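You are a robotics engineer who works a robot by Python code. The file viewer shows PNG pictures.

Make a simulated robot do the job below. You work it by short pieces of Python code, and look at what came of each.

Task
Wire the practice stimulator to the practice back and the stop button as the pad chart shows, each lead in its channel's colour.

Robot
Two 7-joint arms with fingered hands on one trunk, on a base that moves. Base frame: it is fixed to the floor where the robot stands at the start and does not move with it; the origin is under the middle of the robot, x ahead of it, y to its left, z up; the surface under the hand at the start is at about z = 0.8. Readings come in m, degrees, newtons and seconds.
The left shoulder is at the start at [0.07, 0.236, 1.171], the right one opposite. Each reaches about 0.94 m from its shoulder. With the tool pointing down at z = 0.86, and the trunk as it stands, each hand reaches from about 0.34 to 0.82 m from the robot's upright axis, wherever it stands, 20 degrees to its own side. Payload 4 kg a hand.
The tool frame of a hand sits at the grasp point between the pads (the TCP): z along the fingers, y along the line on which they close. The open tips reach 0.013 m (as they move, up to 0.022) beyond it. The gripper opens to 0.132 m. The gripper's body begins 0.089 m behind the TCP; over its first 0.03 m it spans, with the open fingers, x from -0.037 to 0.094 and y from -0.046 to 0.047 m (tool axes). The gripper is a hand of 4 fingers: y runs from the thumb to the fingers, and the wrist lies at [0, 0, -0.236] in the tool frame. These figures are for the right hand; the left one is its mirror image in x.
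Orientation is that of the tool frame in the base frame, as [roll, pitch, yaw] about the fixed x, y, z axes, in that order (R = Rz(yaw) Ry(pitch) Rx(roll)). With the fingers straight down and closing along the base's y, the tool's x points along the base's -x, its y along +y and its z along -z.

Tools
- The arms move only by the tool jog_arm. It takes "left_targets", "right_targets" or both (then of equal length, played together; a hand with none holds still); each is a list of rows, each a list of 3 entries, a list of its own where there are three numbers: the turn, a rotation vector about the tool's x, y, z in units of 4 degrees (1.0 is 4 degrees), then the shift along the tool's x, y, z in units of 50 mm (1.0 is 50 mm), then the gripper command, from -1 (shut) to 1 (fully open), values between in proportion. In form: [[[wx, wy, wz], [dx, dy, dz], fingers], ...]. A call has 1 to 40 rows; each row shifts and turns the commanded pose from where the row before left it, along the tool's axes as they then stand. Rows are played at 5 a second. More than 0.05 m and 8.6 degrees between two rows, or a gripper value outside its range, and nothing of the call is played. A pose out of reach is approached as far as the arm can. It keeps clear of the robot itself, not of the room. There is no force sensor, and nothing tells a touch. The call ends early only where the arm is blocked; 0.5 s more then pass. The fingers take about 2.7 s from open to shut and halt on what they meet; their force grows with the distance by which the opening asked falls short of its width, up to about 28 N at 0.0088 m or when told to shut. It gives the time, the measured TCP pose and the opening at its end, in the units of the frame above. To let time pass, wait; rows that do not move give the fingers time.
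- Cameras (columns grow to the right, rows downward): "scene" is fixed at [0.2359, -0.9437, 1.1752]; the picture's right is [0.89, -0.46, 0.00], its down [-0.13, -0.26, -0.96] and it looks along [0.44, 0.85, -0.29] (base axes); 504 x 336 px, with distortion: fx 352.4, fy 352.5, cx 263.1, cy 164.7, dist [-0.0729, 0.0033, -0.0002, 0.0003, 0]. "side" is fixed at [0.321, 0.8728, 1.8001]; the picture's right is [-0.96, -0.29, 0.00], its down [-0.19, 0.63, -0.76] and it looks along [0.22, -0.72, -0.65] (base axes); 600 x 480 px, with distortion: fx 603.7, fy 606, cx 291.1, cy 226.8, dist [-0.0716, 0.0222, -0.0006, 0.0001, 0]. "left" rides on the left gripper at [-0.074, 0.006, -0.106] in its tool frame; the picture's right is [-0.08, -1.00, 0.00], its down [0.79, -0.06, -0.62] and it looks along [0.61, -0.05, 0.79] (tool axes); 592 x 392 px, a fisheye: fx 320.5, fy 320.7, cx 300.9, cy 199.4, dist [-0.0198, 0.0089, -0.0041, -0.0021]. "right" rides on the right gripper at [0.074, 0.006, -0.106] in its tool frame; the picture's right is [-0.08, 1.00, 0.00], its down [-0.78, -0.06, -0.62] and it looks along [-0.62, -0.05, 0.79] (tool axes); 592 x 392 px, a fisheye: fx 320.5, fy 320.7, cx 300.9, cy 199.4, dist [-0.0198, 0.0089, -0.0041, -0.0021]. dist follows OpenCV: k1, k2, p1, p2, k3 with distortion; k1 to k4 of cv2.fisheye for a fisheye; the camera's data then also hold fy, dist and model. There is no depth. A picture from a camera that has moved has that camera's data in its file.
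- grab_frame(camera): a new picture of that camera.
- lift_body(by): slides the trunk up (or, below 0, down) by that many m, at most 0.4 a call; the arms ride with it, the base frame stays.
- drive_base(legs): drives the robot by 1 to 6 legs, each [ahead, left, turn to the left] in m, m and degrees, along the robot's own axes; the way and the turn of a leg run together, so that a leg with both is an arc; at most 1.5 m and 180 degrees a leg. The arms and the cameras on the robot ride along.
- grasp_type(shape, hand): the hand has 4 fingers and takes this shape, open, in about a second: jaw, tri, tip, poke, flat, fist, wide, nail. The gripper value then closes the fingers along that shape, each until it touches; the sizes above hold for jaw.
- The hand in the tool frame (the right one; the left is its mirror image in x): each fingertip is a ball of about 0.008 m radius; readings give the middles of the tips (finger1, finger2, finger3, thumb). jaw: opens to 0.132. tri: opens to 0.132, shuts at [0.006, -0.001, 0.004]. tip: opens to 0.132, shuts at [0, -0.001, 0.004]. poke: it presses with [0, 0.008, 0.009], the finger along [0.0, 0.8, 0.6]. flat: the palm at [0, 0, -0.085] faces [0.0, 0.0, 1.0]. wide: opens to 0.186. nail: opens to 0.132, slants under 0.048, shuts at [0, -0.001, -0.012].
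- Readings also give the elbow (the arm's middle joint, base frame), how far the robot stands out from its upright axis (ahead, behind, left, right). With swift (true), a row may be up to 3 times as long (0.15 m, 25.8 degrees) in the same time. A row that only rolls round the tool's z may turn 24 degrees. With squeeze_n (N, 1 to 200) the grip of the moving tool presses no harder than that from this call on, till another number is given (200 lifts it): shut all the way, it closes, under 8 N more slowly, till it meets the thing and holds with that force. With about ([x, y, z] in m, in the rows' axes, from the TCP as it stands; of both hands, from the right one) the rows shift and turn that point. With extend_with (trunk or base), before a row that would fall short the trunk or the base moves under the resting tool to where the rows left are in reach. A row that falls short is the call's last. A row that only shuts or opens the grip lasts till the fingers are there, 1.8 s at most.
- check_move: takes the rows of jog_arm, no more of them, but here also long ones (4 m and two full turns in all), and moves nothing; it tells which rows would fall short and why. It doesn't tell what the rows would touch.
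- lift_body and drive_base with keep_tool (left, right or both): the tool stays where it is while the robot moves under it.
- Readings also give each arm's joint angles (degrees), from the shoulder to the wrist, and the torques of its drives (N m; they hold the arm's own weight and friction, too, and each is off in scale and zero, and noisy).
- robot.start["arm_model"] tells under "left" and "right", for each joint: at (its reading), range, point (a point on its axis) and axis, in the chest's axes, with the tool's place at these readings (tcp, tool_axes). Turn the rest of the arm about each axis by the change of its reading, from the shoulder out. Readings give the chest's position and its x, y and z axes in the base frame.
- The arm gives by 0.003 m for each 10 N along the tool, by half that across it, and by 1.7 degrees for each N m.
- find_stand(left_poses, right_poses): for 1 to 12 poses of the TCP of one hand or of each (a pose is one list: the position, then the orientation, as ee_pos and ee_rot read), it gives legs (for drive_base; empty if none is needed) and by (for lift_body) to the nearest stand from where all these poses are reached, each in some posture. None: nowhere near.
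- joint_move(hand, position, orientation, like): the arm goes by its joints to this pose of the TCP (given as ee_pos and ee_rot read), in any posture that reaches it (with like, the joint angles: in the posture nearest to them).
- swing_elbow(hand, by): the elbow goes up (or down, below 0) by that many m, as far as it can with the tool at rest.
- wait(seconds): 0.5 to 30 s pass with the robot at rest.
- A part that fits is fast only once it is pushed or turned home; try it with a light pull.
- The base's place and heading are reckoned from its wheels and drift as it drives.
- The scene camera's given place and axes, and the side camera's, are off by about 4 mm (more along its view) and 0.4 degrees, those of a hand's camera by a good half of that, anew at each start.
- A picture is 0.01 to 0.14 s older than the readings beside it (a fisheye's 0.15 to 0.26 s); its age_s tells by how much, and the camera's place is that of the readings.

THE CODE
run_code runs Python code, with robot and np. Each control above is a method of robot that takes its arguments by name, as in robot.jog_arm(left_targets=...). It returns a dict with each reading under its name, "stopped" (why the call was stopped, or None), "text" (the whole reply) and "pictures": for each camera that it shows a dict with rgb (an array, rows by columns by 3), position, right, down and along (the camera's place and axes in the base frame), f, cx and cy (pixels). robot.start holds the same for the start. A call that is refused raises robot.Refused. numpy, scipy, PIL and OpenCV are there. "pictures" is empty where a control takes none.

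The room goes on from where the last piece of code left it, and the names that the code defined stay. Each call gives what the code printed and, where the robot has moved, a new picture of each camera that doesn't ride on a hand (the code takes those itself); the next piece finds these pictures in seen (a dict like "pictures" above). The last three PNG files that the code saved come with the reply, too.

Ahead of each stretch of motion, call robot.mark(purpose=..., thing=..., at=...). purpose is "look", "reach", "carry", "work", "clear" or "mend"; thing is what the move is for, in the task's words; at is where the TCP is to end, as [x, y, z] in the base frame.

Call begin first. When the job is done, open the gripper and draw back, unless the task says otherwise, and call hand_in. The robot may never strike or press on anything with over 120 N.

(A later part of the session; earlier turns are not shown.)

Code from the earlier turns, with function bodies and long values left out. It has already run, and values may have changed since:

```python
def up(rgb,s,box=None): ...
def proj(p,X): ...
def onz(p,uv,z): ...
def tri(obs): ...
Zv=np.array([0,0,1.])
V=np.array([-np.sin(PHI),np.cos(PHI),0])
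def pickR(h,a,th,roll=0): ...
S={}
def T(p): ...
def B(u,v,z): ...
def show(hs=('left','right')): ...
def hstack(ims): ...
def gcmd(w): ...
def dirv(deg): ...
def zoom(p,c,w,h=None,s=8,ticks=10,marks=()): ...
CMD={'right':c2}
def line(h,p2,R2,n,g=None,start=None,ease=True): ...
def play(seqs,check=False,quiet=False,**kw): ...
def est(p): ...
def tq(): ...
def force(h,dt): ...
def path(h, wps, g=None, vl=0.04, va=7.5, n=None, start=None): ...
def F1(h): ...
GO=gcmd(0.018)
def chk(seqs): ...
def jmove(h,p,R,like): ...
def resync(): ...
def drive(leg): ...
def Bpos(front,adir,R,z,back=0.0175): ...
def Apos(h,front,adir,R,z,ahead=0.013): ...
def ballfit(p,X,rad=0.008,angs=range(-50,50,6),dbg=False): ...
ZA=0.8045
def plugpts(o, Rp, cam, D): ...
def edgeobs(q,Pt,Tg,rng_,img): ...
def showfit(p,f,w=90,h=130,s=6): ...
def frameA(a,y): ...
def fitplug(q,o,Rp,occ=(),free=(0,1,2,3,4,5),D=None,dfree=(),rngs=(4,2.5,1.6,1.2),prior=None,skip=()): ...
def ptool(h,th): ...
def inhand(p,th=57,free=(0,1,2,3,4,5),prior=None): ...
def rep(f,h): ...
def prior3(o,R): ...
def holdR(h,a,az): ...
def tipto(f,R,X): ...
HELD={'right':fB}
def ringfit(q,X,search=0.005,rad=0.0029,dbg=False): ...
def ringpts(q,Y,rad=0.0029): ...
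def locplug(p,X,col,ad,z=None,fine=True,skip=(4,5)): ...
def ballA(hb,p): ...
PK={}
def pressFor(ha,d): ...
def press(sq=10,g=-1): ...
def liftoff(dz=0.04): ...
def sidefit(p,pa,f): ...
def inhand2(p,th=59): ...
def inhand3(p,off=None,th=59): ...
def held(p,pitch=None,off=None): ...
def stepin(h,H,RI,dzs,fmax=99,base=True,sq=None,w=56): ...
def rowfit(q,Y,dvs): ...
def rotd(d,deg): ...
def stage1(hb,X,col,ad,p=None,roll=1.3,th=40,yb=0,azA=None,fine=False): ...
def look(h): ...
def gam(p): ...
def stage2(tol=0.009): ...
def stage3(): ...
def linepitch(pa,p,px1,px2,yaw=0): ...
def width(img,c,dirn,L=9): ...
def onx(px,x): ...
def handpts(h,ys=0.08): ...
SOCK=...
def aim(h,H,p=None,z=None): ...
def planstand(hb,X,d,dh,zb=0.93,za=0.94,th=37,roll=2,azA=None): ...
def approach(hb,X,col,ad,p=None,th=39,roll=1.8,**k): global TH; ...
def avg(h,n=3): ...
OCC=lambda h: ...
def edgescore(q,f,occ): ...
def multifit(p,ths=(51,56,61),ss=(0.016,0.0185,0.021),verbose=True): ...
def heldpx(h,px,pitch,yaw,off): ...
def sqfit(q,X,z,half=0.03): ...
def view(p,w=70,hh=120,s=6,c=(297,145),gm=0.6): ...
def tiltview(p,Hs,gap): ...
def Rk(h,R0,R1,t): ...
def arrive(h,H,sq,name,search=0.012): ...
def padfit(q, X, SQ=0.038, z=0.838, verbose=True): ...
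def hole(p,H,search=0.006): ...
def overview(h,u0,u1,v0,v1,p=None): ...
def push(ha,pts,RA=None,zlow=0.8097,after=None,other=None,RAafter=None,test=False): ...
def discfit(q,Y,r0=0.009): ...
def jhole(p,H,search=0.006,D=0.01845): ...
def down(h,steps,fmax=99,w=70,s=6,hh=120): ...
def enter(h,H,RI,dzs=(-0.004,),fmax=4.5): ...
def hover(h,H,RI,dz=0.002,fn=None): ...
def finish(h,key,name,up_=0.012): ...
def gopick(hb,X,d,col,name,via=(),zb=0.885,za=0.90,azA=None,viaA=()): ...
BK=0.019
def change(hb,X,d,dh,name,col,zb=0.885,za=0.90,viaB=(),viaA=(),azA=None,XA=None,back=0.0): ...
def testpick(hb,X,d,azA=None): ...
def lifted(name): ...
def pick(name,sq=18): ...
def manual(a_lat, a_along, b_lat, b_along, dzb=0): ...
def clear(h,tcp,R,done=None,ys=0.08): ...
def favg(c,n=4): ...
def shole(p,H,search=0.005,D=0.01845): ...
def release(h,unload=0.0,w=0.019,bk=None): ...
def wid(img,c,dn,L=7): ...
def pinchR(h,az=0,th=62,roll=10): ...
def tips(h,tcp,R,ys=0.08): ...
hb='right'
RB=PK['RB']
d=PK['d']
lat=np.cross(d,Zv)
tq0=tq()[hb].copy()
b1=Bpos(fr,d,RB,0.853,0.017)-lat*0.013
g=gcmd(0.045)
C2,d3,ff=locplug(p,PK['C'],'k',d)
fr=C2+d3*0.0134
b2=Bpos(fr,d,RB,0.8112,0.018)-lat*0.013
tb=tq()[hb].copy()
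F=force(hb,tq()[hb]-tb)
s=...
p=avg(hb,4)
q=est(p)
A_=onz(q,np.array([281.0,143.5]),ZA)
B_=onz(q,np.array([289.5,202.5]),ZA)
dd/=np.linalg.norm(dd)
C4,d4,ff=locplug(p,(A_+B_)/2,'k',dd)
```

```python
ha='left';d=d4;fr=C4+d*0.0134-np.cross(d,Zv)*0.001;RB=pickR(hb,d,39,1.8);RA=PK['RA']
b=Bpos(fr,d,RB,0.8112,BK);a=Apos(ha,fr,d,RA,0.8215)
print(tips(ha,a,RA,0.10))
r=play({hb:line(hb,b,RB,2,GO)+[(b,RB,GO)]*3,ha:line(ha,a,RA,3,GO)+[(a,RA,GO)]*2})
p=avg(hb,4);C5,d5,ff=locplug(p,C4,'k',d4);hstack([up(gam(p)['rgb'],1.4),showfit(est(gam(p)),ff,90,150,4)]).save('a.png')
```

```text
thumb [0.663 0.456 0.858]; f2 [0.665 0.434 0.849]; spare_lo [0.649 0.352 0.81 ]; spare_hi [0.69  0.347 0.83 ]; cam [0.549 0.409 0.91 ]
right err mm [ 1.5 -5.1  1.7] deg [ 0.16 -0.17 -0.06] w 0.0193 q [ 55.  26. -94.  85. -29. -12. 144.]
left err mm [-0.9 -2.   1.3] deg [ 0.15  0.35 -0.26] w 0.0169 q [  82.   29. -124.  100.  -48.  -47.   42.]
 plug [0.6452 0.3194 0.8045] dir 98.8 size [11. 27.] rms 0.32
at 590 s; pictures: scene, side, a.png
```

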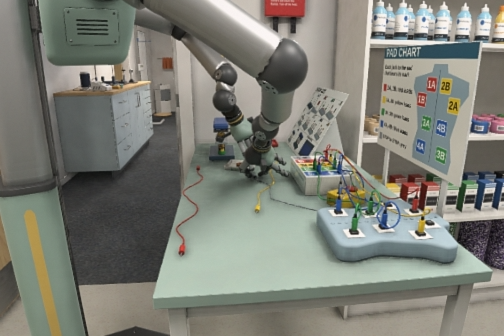

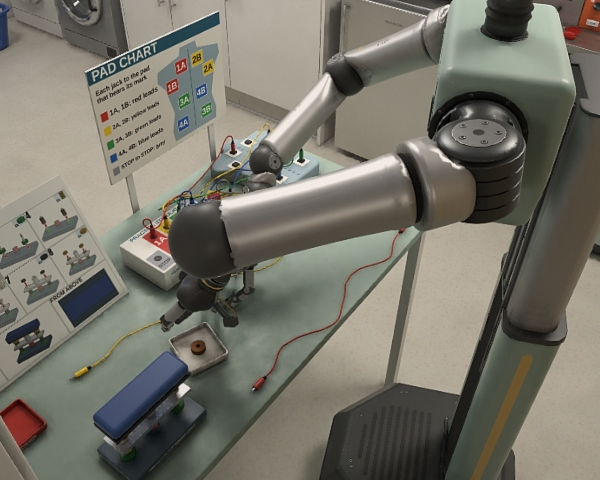

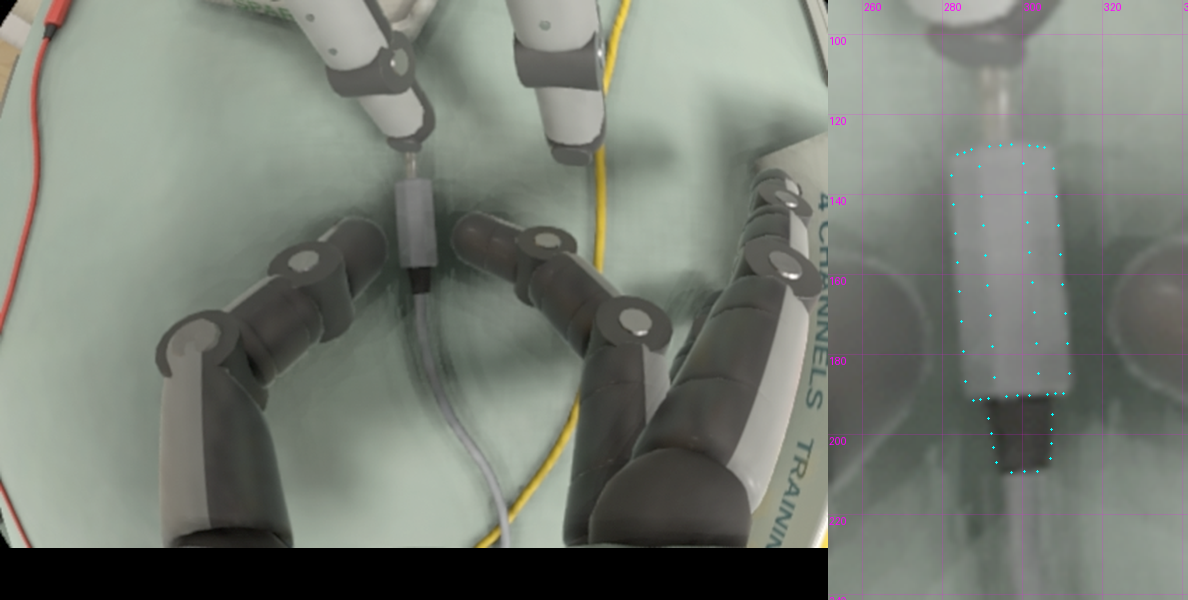

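```python
PK.update(C=C5,d=d5,RB=RB,RA=RA,col='k',F=np.array([0,0,1.0]));stage3()
p=avg(hb,4);off,pts,tip=ballA(hb,p);q=est(p)
tg=PK['a']+RA@F1(ha)+off;print(T(tg),T(PK['C']+PK['d']*0.0264))
zoom(gam(p),(295,130),80,130,7,5,marks=list(pts)+[proj(q,tip+off),proj(q,tg),proj(q,PK['C']+PK['d']*0.0264)]).save('b.png')
```

```text
plug [0.6451 0.3194 0.8045] dir 98.8 size [11. 27.] rms 0.32
 ball off mm [-1.4  2.4]
 corr B [-0.8  0.6 -1. ] A [ 0.3 -1.8 -3. ]
 ball off mm [-1.4  2.3]
[0.6411 0.3454 0.8185] [0.6411 0.3455 0.8045]
at 590 s; pictures: a.png, b.png
```

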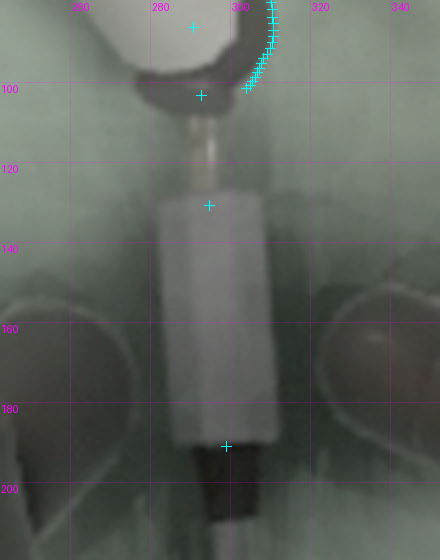

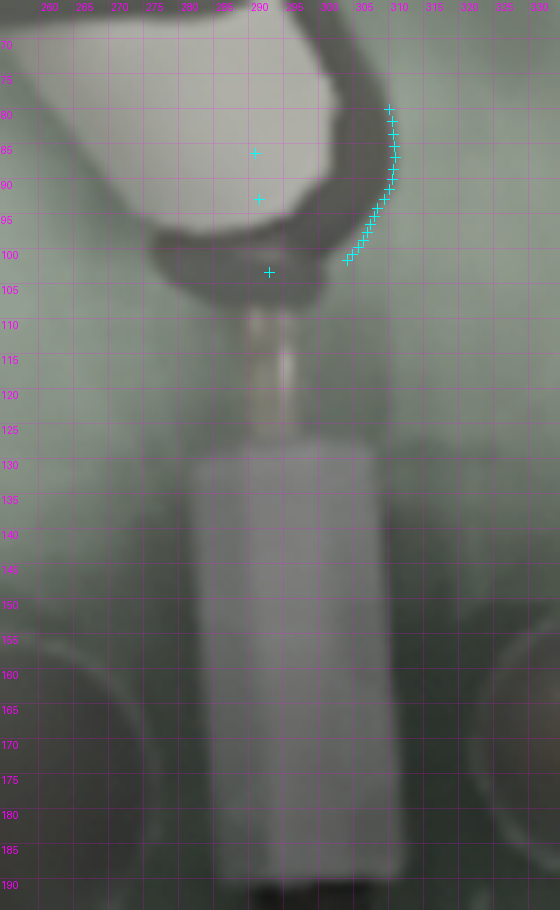

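```python
pick('grey lead')
```

```text
left err mm [-1.6 -1.7  0.8] deg [ 0.14  0.28 -0.43] w 0.0169 q [  81.   28. -125.   99.  -46.  -47.   41.]
right err mm [ 0.6 -2.   1.2] deg [-0.11  0.03 -0.21] w 0.0086 q [ 55.  25. -94.  85. -29. -12. 144.]
[[0.023, 0.0864, -0.0008], [-0.0004, 0.0104, 0.0033], [-0.0226, 0.0913, -0.0024], [-0.0004, -0.0127, 0.0031]]
 s 21.5 off -1.5
pitch 54.3 yaw -0.1 pinch in plug frame mm [-20.3  -0.1   0.8] tip [20.7  0.1 31.9] rms 0.32 sd [0.4 0.1 0.7 0.9 0.8 0.2]
left err mm [-1.1 -0.8  1.1] deg [ 0.15  0.35 -0.26] w 0.0169 q [  88.   32. -119.  108.  -59.  -45.   49.]
right err mm [-0.3 -4.2 -0.3] deg [ 0.06  0.03 -0.05] w 0.0078 q [ 57.  28. -91.  91. -33. -14. 148.]
[[0.0227, 0.0777, 0.0047], [0.0, 0.0108, 0.0057], [-0.0224, 0.0807, 0.0018], [0.0001, -0.013, 0.0028]]
pitch 58.4 yaw -1.3 pinch in plug frame mm [-18.1  -0.4   5.1] tip [21.1 -0.4 29.2] rms 0.35 sd [0.7 0.1 1.1 1.  0.9 0.3]
pitch 54.1 yaw -1.1 pinch in plug frame mm [-21.5  -0.3  -3.1] tip [18.3 -0.7 35. ] rms 0.31 sd [0.2 0.2 1.6 0.8]
tipc [ 0.017  -0.0007  0.0352]
0.601 pitch 58.3 yaw -1.1 pinch in plug frame mm [-19.6  -0.1   3. ] tip [20.2 -0.5 31.5] rms 0.26 sd [0.5 0.1 0.7 1.1 0.8 0.2]
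0.596 pitch 58.1 yaw -1.1 pinch in plug frame mm [-19.6  -0.1   3. ] tip [20.2 -0.5 31.5] rms 0.31 sd [0.5 0.1 0.7 1.  0.8 0.2]
0.471 pitch 64.3 yaw -1.4 pinch in plug frame mm [-15.8  -1.    5.7] tip [18.1 -0.1 28.9] rms 0.3 sd [0.8 0.2 1.1 1.  1.2 0.3]
0.462 pitch 54.4 yaw -1.3 pinch in plug frame mm [-18.2  -0.4   3.1] tip [21.3 -0.5 28.8] rms 0.25 sd [0.6 0.1 1.  1.1 0.9 0.2]
at 594 s; pictures: scene, side, a.png, b.png
```

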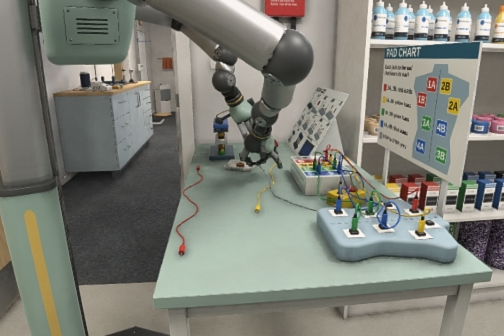

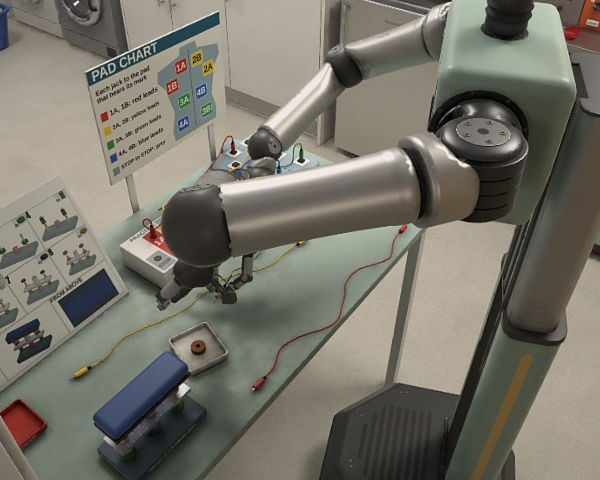

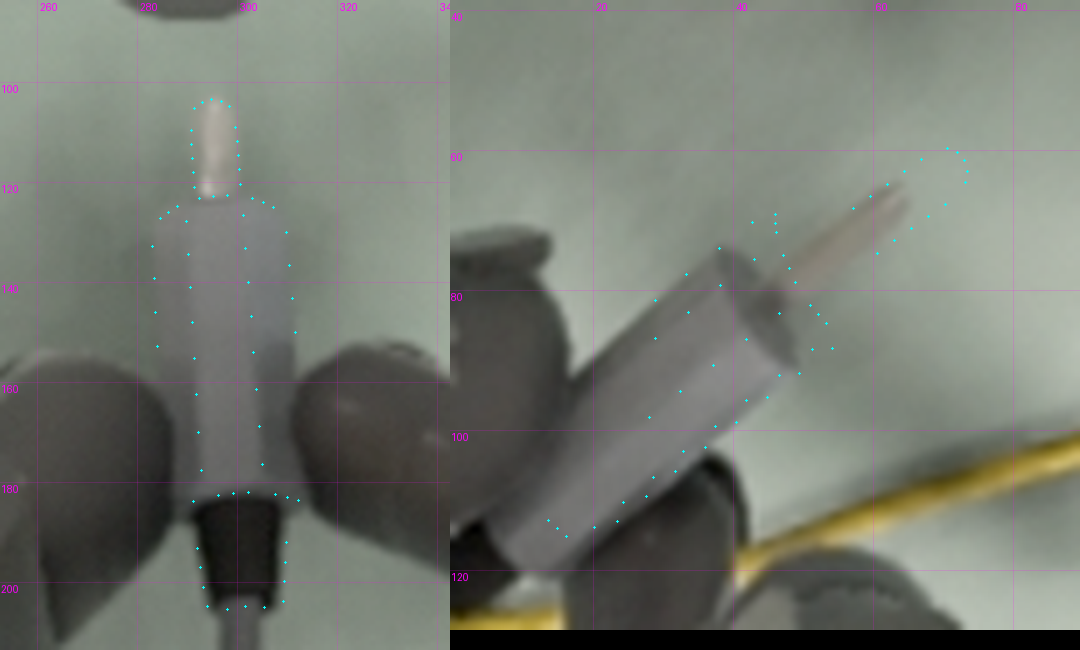

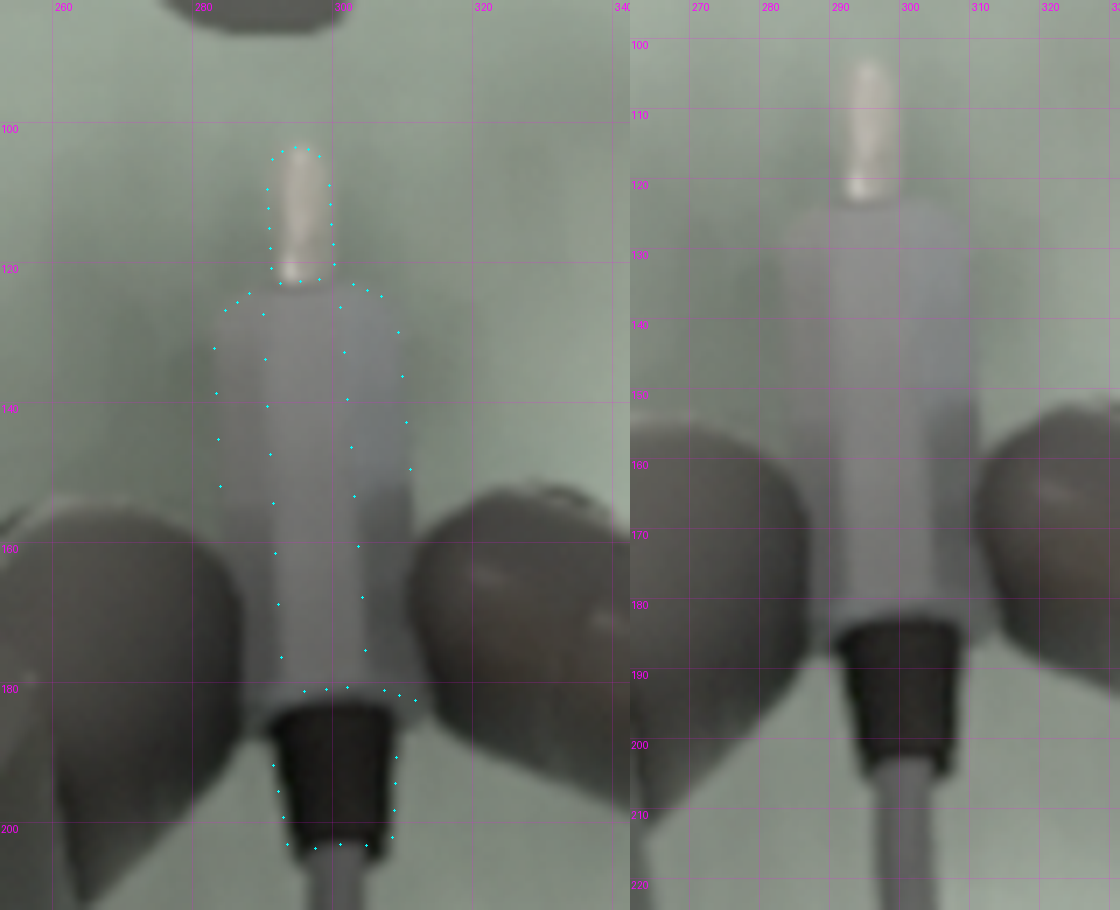

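```python
h='right';f=heldpx(h,(295.4,107.0),57,-1.1,-0.0022);HELD[h]=f
H=B(*SOCK['jS'])
sc=favg('scene');sd=favg('side')
top=tri([(sc,np.array([348.4,94.0])),(sd,np.array([66.0,175.5]))]);top=top[0];bot=onz(sd,np.array([129.5,293.0]),0.80);print('card edge',T(top),T(bot))
def cardclear(h,tcp,R):
    e=(top-bot)/np.linalg.norm(top-bot);o=[]
    for k,(P_,r) in handpts(h).items():
        W=np.array([tcp+R@x for x in P_])-bot;t=np.clip(W@e,0,np.linalg.norm(top-bot));s=np.maximum(W@V,0);d=np.linalg.norm(W-t[:,None]*e-s[:,None]*V,axis=1)-r;o.append(int(d.min()*1000))
    return min(o)
for az in(-40,-30,-20,-10,0,20,40):
    RI=holdR(h,f['a'],az);tcp=tipto(f,RI,H-[0,0,0.014]);print(az,clear(h,tcp,RI),'card',cardclear(h,tcp,RI))
ha='left';Xy=B(0.629,0.046,ZA);dy=dirv(-101)
(pBn,RBn),(pAn,RAn)=planstand('left',Xy,dy,-46,zb=0.90,za=0.90,th=39,roll=1.8);print(T(pBn),T(pAn))
for az in(-20,-5):
    RI=holdR(h,f['a'],az);R0=CMD[h][1];end=tipto(f,RI,H+[0,0,0.032])
    wps=[(B(0.70,0.22,0.98),Rk(h,R0,RI,0.35)),(B(0.80,0.20,1.17),Rk(h,R0,RI,0.75)),(B(0.89,0.26,1.23),Rk(h,R0,RI,0.95)),(B(0.89,0.31,1.09),RI),(end+B(0.015,0,0.05),RI),(end,RI)]
    sq={h:path(h,wps,vl=0.045),ha:path(ha,[(B(0.56,0.44,0.95),Rk(ha,CMD[ha][1],RBn,0.5)),(pBn,RBn)],vl=0.04)}
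    print(az,len(sq[h]),len(sq[ha]),max(np.linalg.norm(s[0]-B(0.855,0.0375,0.868)) for s in sq[h]),min(cardclear(h,s[0],s[1]) for s in sq[h]),chk(sq))
```

```text
tipc [17.4 -0.6 35.3]
card edge [0.9975 0.4037 1.0559] [0.8488 0.4147 0.8   ]
-40 thumb 14(stim) | f2 15(stim) | spare_lo 36(stim) | spare_hi 34(stim) | cam 79(stim) card 22
-30 thumb 14(stim) | f2 15(stim) | spare_lo 41(stim) | spare_hi 39(stim) | cam 78(stim) card 26
-20 thumb 14(stim) | f2 15(stim) | spare_lo 43(stim) | spare_hi 44(stim) | cam 80(stim) card 29
-10 thumb 14(stim) | f2 15(stim) | spare_lo 43(stim) | spare_hi 49(stim) | cam 83(stim) card 38
0 thumb 14(stim) | f2 15(stim) | spare_lo 41(stim) | spare_hi 52(stim) | cam 85(stim) card 48
20 thumb 14(stim) | f2 15(stim) | spare_lo 29(stim) | spare_hi 53(stim) | cam 81(stim) card 73
40 thumb 14(stim) | f2 15(stim) | spare_lo 20(stim) | spare_hi 46(stim) | cam 69(stim) card 97
[0.4948 0.359  0.9035] [0.6021 0.2512 0.9351]
-20 22 22 0.42135630348429765 51 every row is in reach
-5 22 22 0.42696279964215944 66 every row is in reach
at 594 s; pictures: scene, side
```

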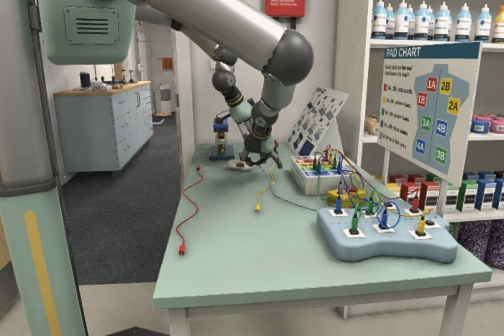

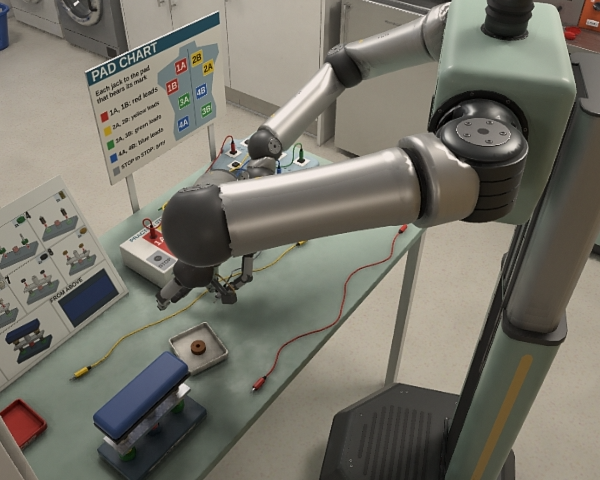

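```python
RI=holdR(h,f['a'],-15);R0=CMD[h][1];end=tipto(f,RI,H+[0,0,0.032])
wps=[(B(0.70,0.22,0.98),Rk(h,R0,RI,0.4)),(B(0.79,0.19,1.16),Rk(h,R0,RI,0.85))]
sl=path(ha,[(B(0.60,0.425,0.96),Rk(ha,CMD[ha][1],RBn,0.3)),(B(0.53,0.39,0.94),Rk(ha,CMD[ha][1],RBn,0.7)),(pBn,RBn)],vl=0.04,va=8.2)
sq={h:path(h,wps,vl=0.04,n=len(sl)),ha:sl};t=chk(sq);print(len(sl),t)
m=9
for x in sl:
    for k,(P_,r_) in handpts(ha,0.103).items():
        W=np.array([T(x[0]+x[1]@y) for y in P_]);dd=np.sqrt(np.maximum(np.maximum(0.49-W[:,0],W[:,0]-0.60),0)**2+np.maximum(0.53-W[:,1],0)**2+np.maximum(W[:,2]-0.97,0)**2)-r_;m=min(m,dd.min())
print('bed',m)
if t.startswith('every') and m>0.02:
    robot.mark(purpose='carry',thing='grey lead',at=end.round(3).tolist())
    r=play({k:v+v[-1:] for k,v in sq.items()},squeeze_n=22)
    sc=favg('scene');sd=favg('side');p=look(h)
    hstack([zoom(gam(sc),(340,140),160,180,5,20),up(gam(p)['rgb'],1.5)]).save('a.png')
```

```text
20 every row is in reach
bed 0.05012436348221447
right err mm [-1.8 -2.5 -0.5] deg [ 0.44 -0.24  0.06] w 0.0084 q [ 125.   12. -120.  103.  -72.    4.  134.]
left err mm [-0.6  0.5 -1.8] deg [-0.49 -0.33  0.1 ] w 0.0169 q [  68.   72. -110.  122.  -24.   -2.  136.]
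at 599 s; pictures: scene, side, a.png
```

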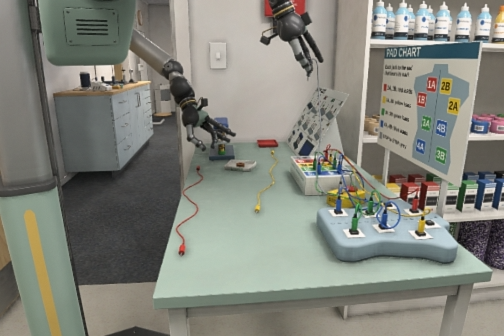

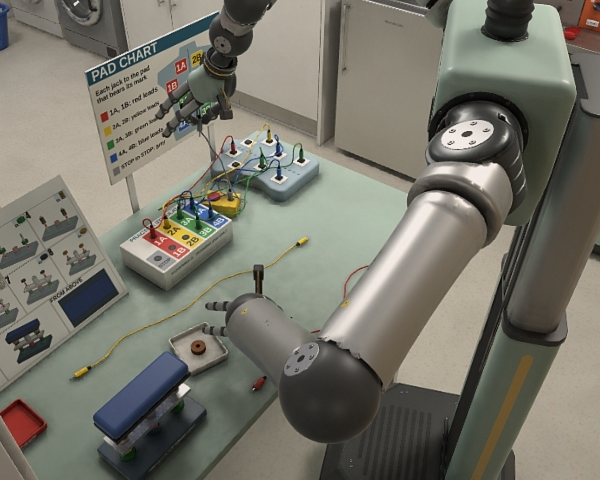

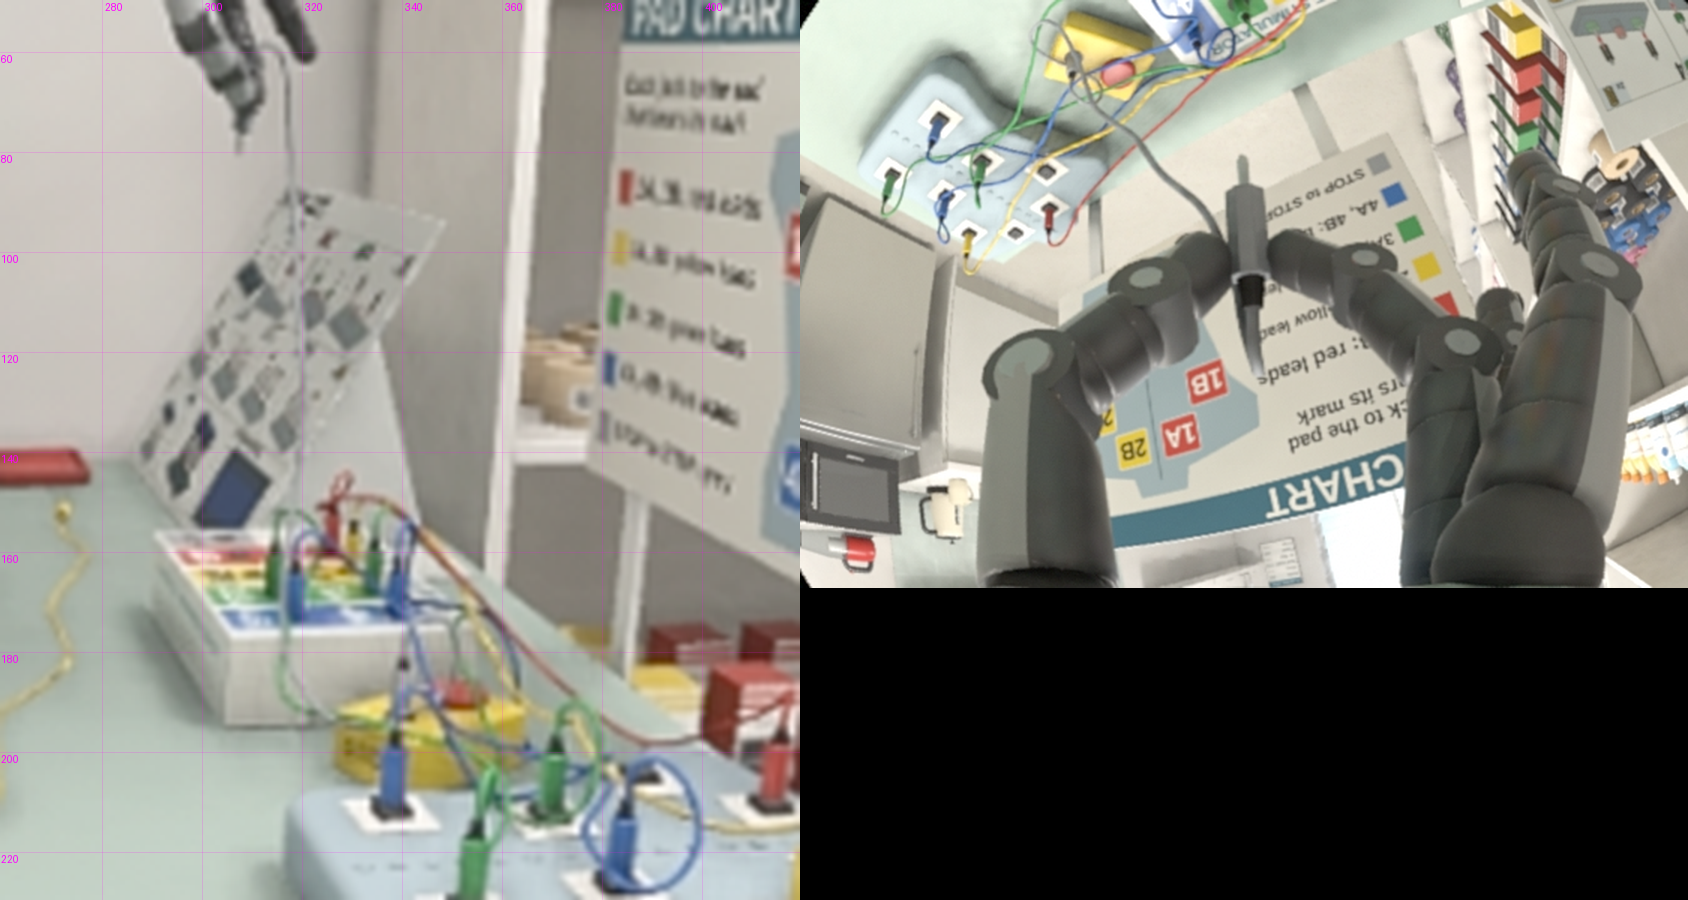

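```python
p=avg(h,4);hstack([zoom(gam(p),(200,55),160,110,6,20),zoom(gam(sd),(215,170),90,110,6,20)]).save('a.png')
```

```text
at 599 s; pictures: a.png
```

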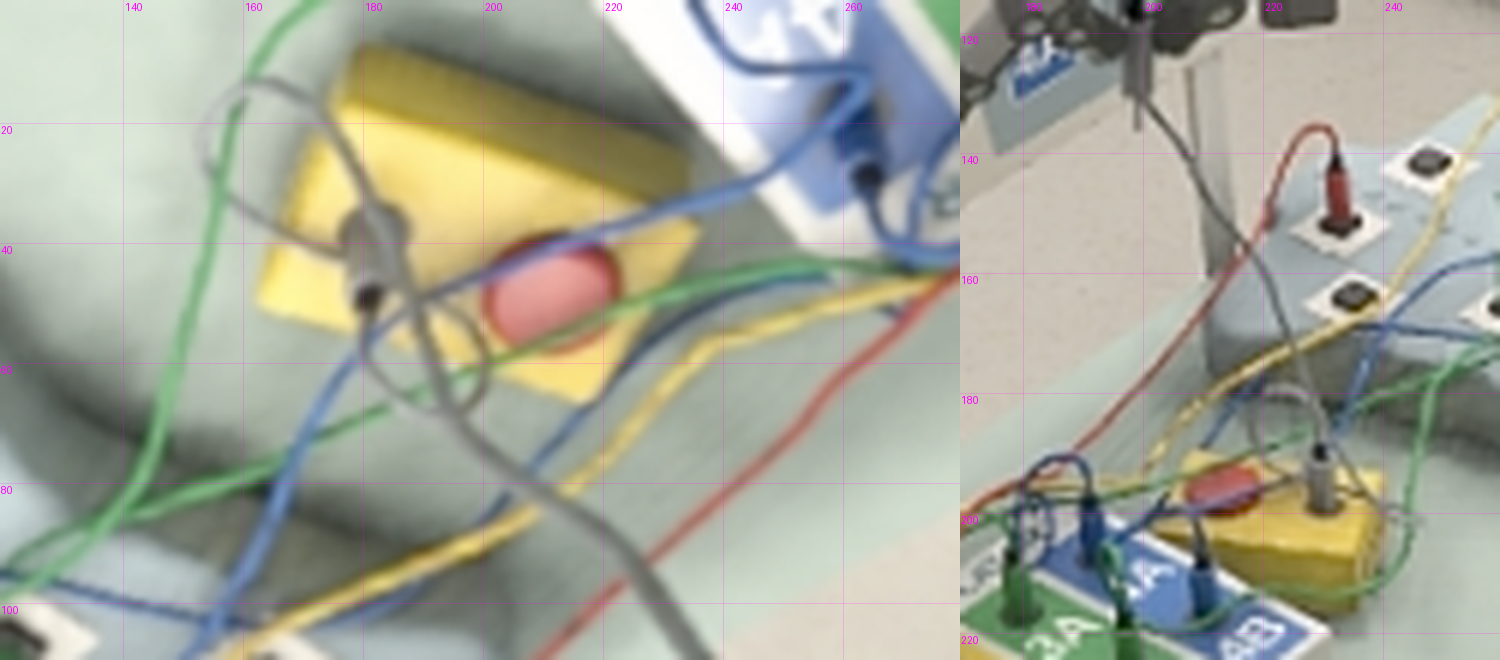

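```python
R0=CMD[h][1]
wps=[(B(0.875,0.255,1.14),Rk(h,R0,RI,0.8)),(B(0.885,0.315,1.03),RI),(end+B(0.022,0,0.035),RI),(end,RI)]
sq={h:path(h,wps,vl=0.035)};t=chk(sq);print(t,min(cardclear(h,s[0],s[1]) for s in sq[h]))
for s in sq[h][-5:]: print(T(s[0]).round(3),clear(h,s[0],s[1]))
if t.startswith('every'):
    p,Y=arrive(h,H,sq,'grey lead',search=0.010)
    sd=favg('side');sc=favg('scene');hstack([zoom(gam(sc),(335,170),120,100,6,20),zoom(gam(sd),(195,215),150,120,5,20)]).save('c.png')
```

```text
every row is in reach 46
[0.883 0.318 1.022] thumb 116(j1A) | f2 122(j1A) | spare_lo 148(stim) | spare_hi 170(stim) | cam 190(stim)
[0.864 0.324 0.995] thumb 93(j1A) | f2 101(j1A) | spare_lo 124(stim) | spare_hi 145(stim) | cam 165(stim)
[0.843 0.326 0.97 ] thumb 79(j1A) | f2 87(j1A) | spare_lo 102(stim) | spare_hi 121(stim) | cam 145(stim)
[0.825 0.326 0.942] thumb 70(j1A) | f2 72(stim) | spare_lo 79(stim) | spare_hi 96(stim) | cam 125(stim)
[0.818 0.326 0.931] thumb 60(stim) | f2 61(stim) | spare_lo 69(stim) | spare_hi 85(stim) | cam 119(stim)
right err mm [ 0.5 -2.1  0.1] deg [-0.21 -0.1  -0.18] w 0.0075 q [  83.  -19. -120.   41.  -72.  -16.  103.]
ring [0.8207 0.3349 0.8575] 0.91
at 603 s; pictures: scene, side, a.png, b.png, c.png
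```

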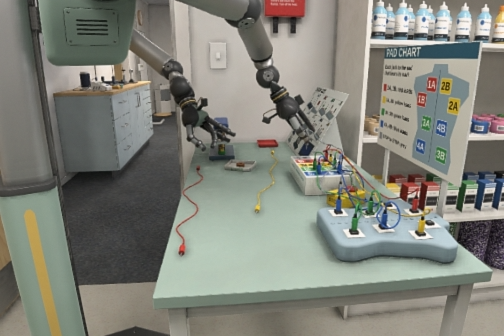

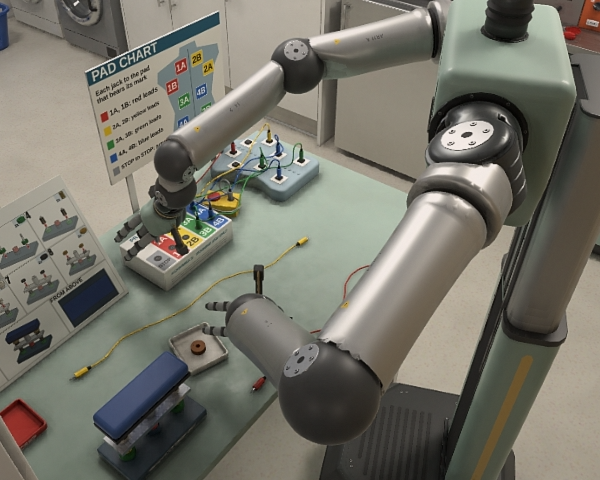

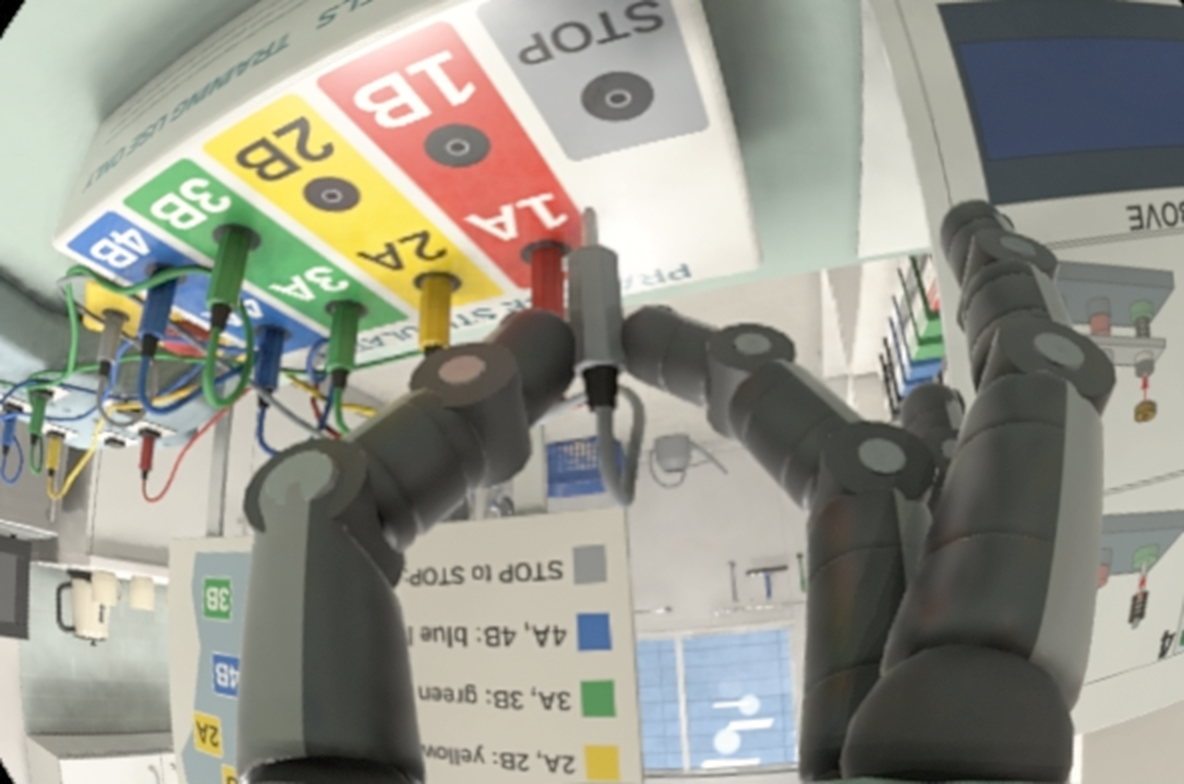

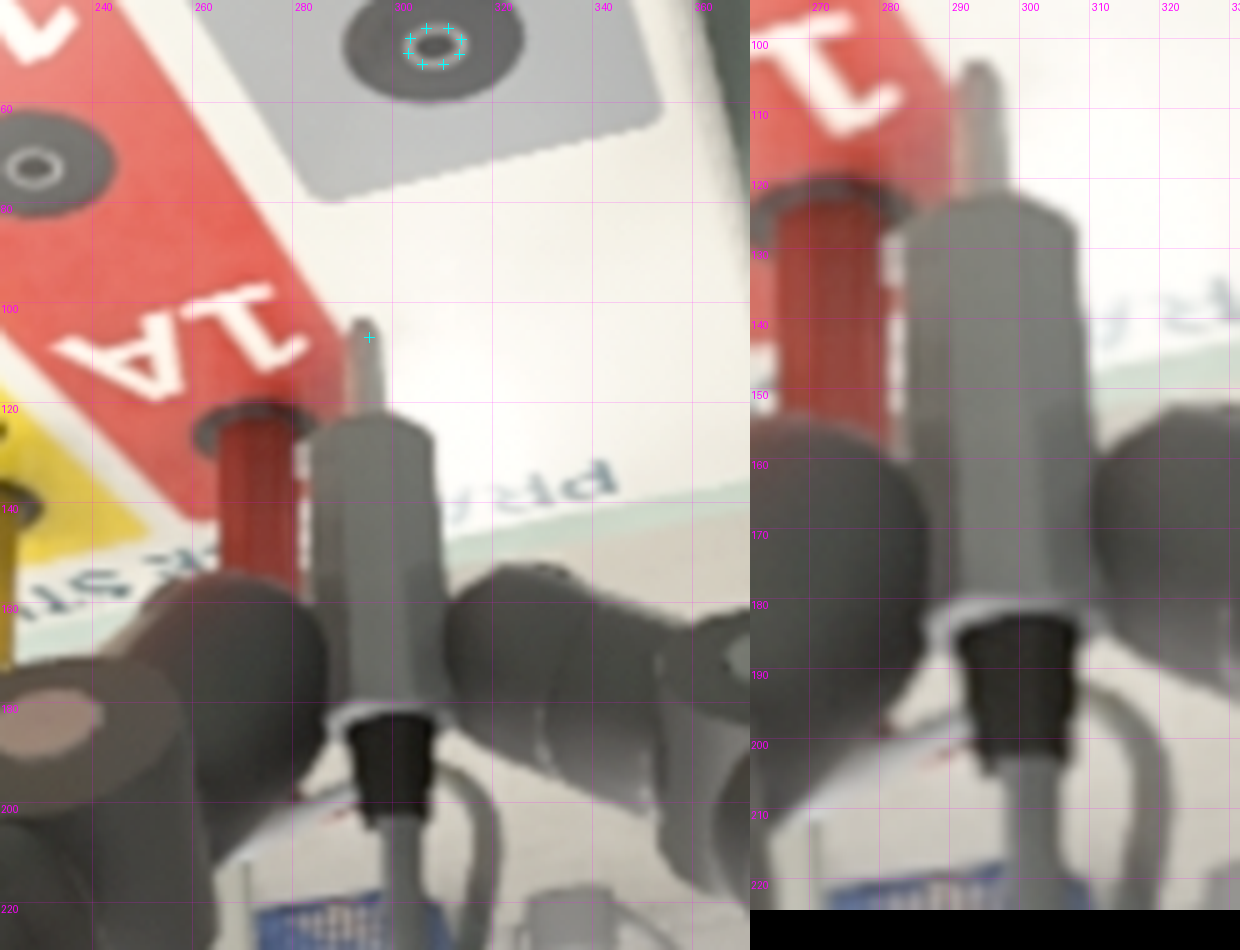

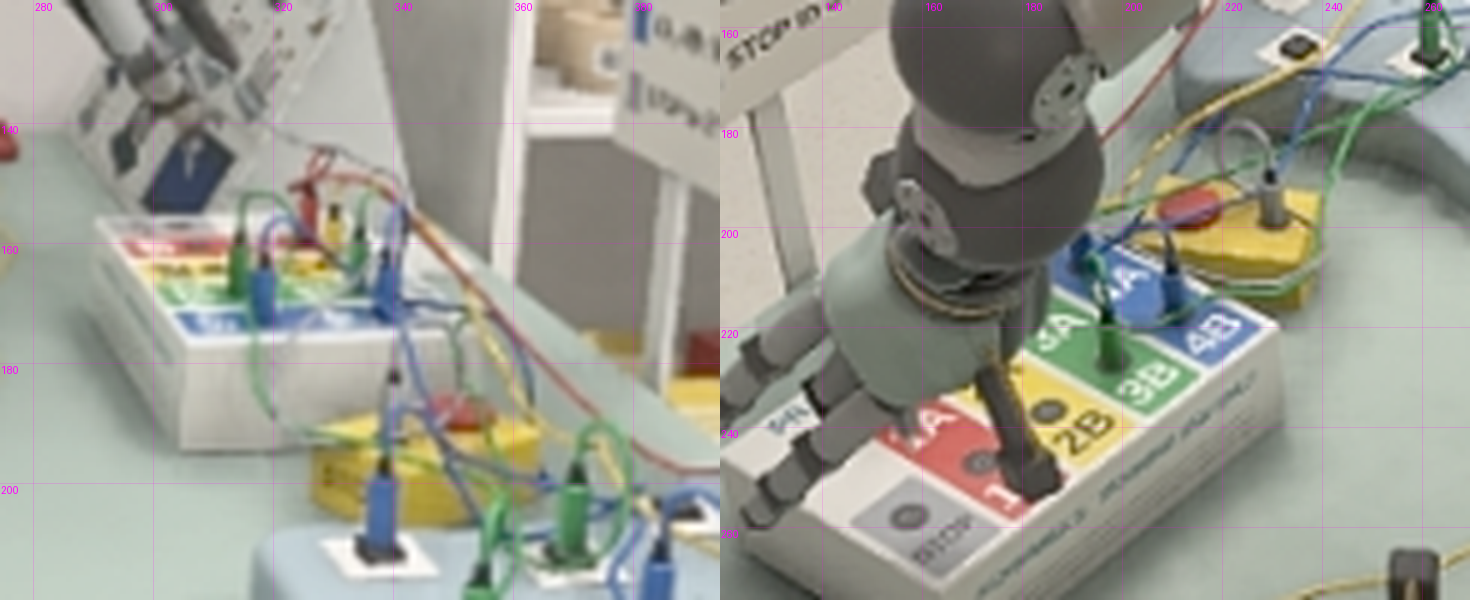

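```python
f=heldpx(h,(294.3,106.8),57,-1.7,-0.0022);HELD[h]=f;RI=holdR(h,f['a'],-5)
H=jhole(p,Y)
tg=tipto(f,RI,H+[0,0,0.003]);s=line(h,tg,RI,4);t=chk({h:s+line(h,tg-[0,0,0.03],RI,2,start=s[-1])});print(t)
if t.startswith('every'):
    robot.mark(purpose='work',thing='grey lead into the STOP jack',at=tipto(f,RI,H-[0,0,0.014]).round(3).tolist())
    H2,im=hover(h,H,RI,0.003,jhole);im.save('a.png');show(('right',))
```

```text
tipc [17.5 -1.1 35.5]
 ring [0.8207 0.3349 0.8575] 0.91 k [0.981 0.959 0.97 ] -> [0.8172 0.3357 0.8612]
every row is in reach
 ring [0.8174 0.3378 0.8612] 0.83 k [1.014 0.985 1.   ] -> [0.8174 0.3378 0.8612]
 tip [0.8172 0.3357 0.8642] hole-tip mm [ 0.1  2.1 -3. ] err [-0.5 -3.3  0.3]
right uvz [0.8121 0.3327 0.9057] rot [178.4, 33.2, 153.5] w 0.0075 q [81.9, -14.3, -119.5, 48.9, -65.8, -21.8, 96.6]
t 604.4 base [0.206, -0.0273, 2.3] chest [0.2055 0.0516 1.3587]
at 604 s; pictures: scene, side, a.png
```

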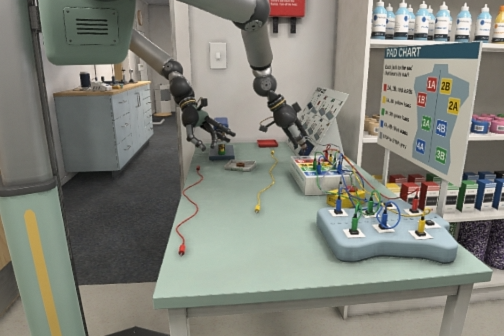

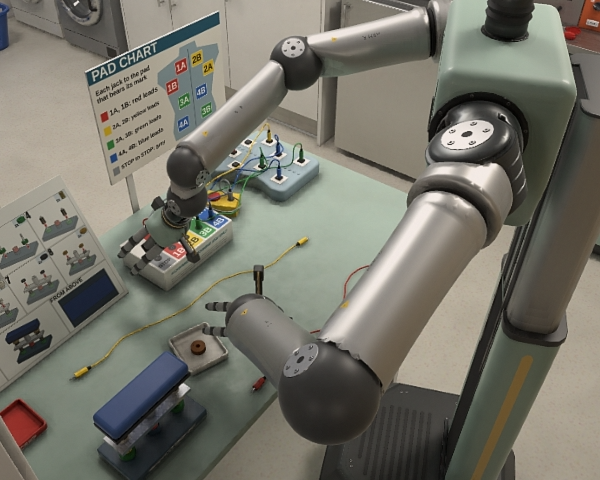

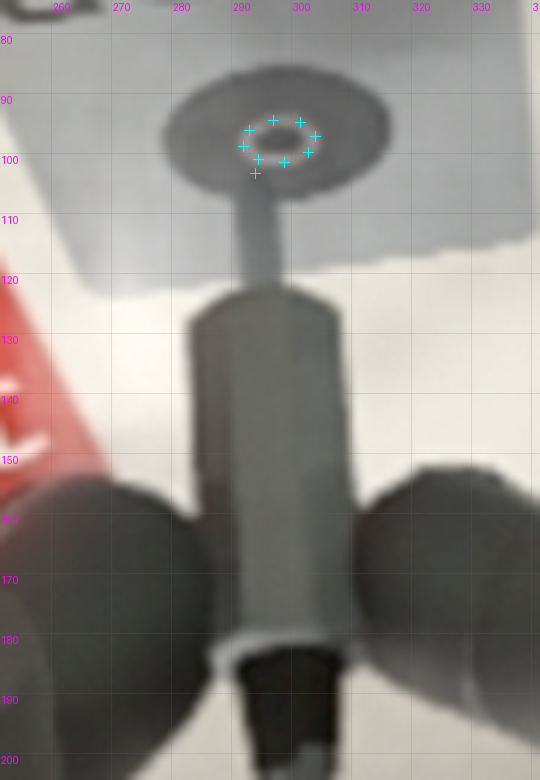

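```python
H=H2+dirv(-5)*0.0003
ims,F=enter(h,H,RI,(-0.0045,));hstack(ims).save('a.png')
```

```text
-0.0045 [ 0.2 -0.7  0.7] [ 0.9 -3.9 -0.2] 0.0075
at 606 s; pictures: scene, side, a.png
```

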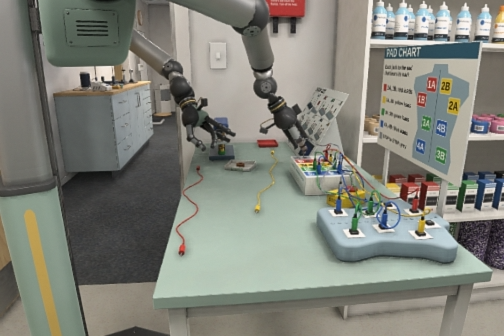

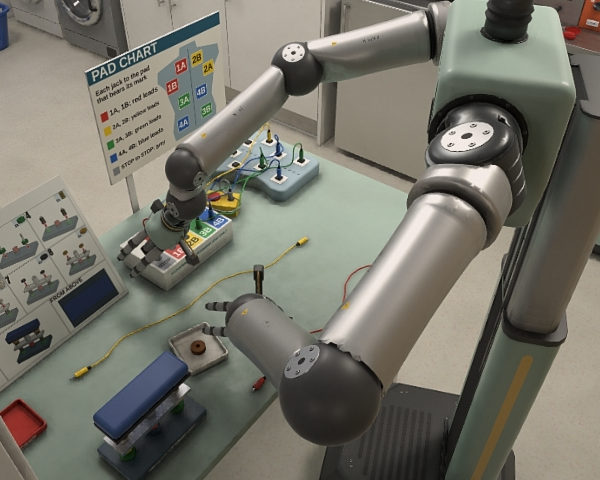

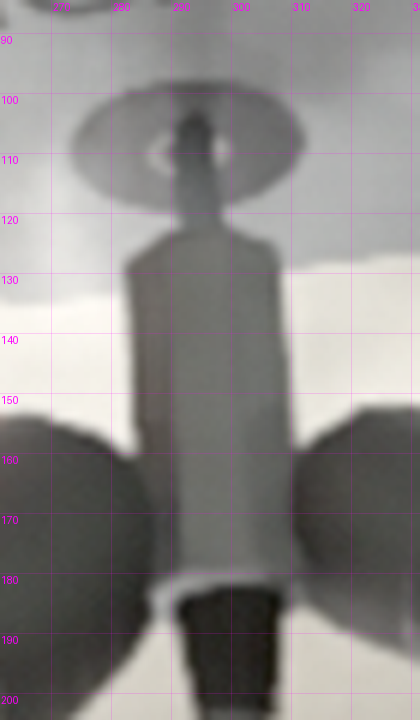

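```python
p=avg(h,10);a=p['rgb'].astype(float);a=np.clip((a-40)*1.6,0,255).astype(np.uint8)
hstack([zoom(dict(p,rgb=a),(294,108),50,50,16,5),zoom(p,(294,100),120,110,7,10)]).save('a.png')
q=est(p);Y,c=ringfit(q,H,0.004);print(T(Y),c,discfit(q,Y))
for dv in(-0.045,-0.09):
    b,c2=ringfit(q,Y+V*dv,0.003);print(T(b),c2,abs(dv)/np.linalg.norm(b-Y),0.01845/discfit(q,b)[0])
```

```text
[0.8169 0.3373 0.8612] 0.2185540646314621 (np.float64(0.018199999999999966), array([-0.0001, -0.0001,  0.    ]))
[0.8165 0.292  0.8612] 0.8511967062950134 0.993338759239701 1.0394366197183118
[0.8162 0.2482 0.8612] 0.7727729082107544 1.010069838767767 1.054285714285716
at 606 s; pictures: a.png
```

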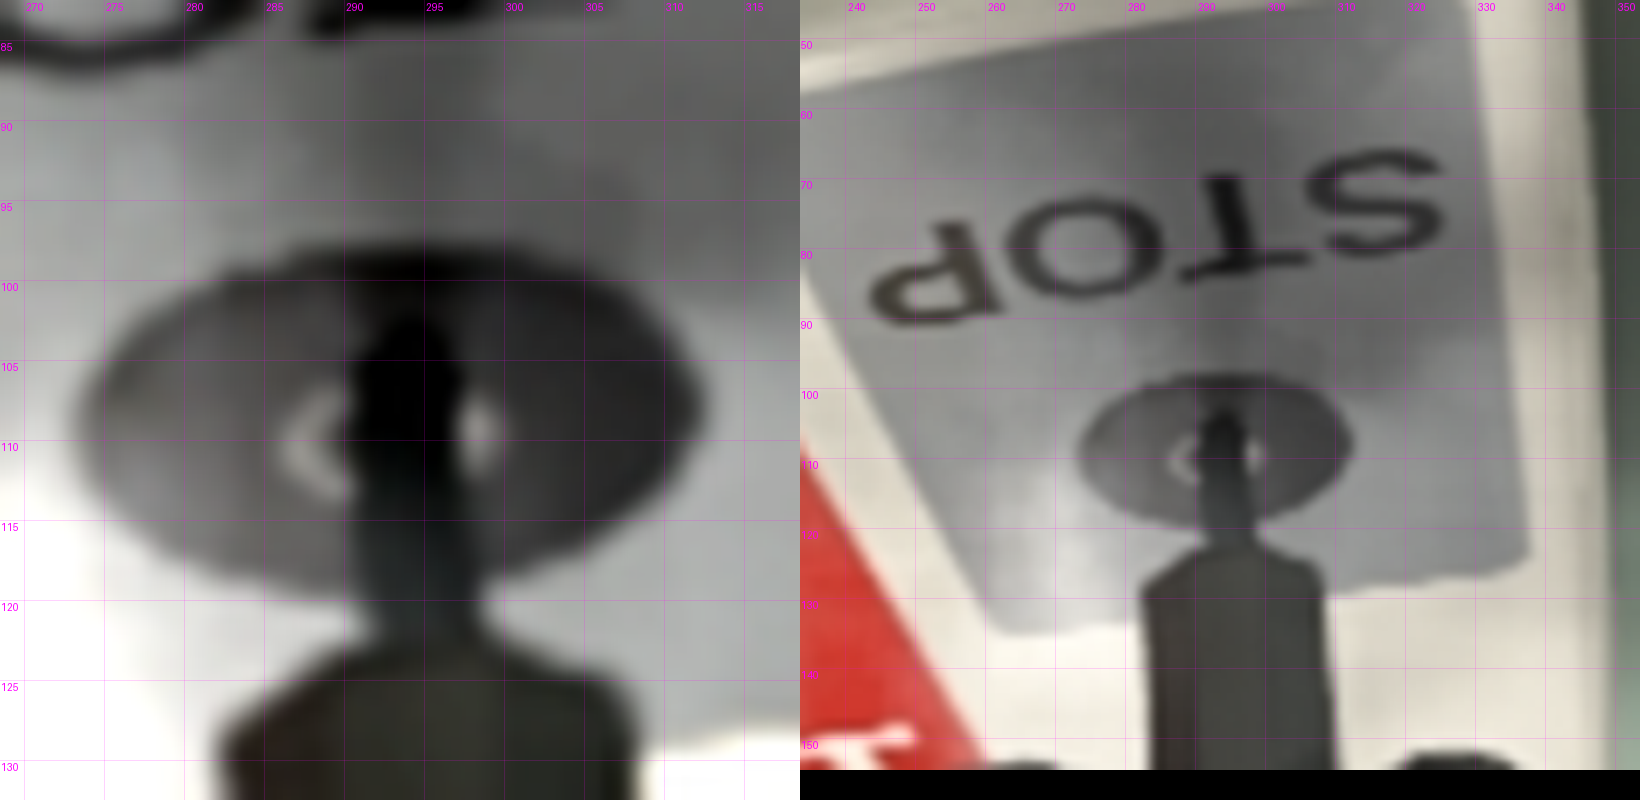

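```python
tip=CMD[h][0]+CMD[h][1]@f['tipc']-Zv*0.002;print(T(tip))
H=onz(q,np.array([292.9,109.7]),tip[2]-0.0002);print(T(H),(T(H-tip)*1000).round(1))
tg=tipto(f,RI,H+[0,0,0.002]);s=line(h,CMD[h][0]+[0,0,0.002],RI,1,ease=False);s+=line(h,tg,RI,2,start=s[-1]);r=play({h:s+s[-1:]*2});PK['tb']=tq()[h]
p=avg(h,8);a=np.clip((p['rgb'].astype(float)-20)*1.5,0,255).astype(np.uint8);q=est(p);tip=CMD[h][0]+CMD[h][1]@f['tipc']-Zv*0.002
zoom(dict(p,rgb=a),(294,108),60,60,14,5,marks=[proj(q,H),proj(q,tip)]).save('a.png')
```

```text
[0.8177 0.3378 0.8567]
[0.823  0.3363 0.8565] [ 5.3 -1.5 -0.2]
right err mm [-0.4 -4.1  0.3] deg [ 0.32 -0.22 -0.01] w 0.0075 q [  80.  -14. -117.   46.  -66.  -24.   93.]
at 607 s; pictures: scene, side, a.png
```

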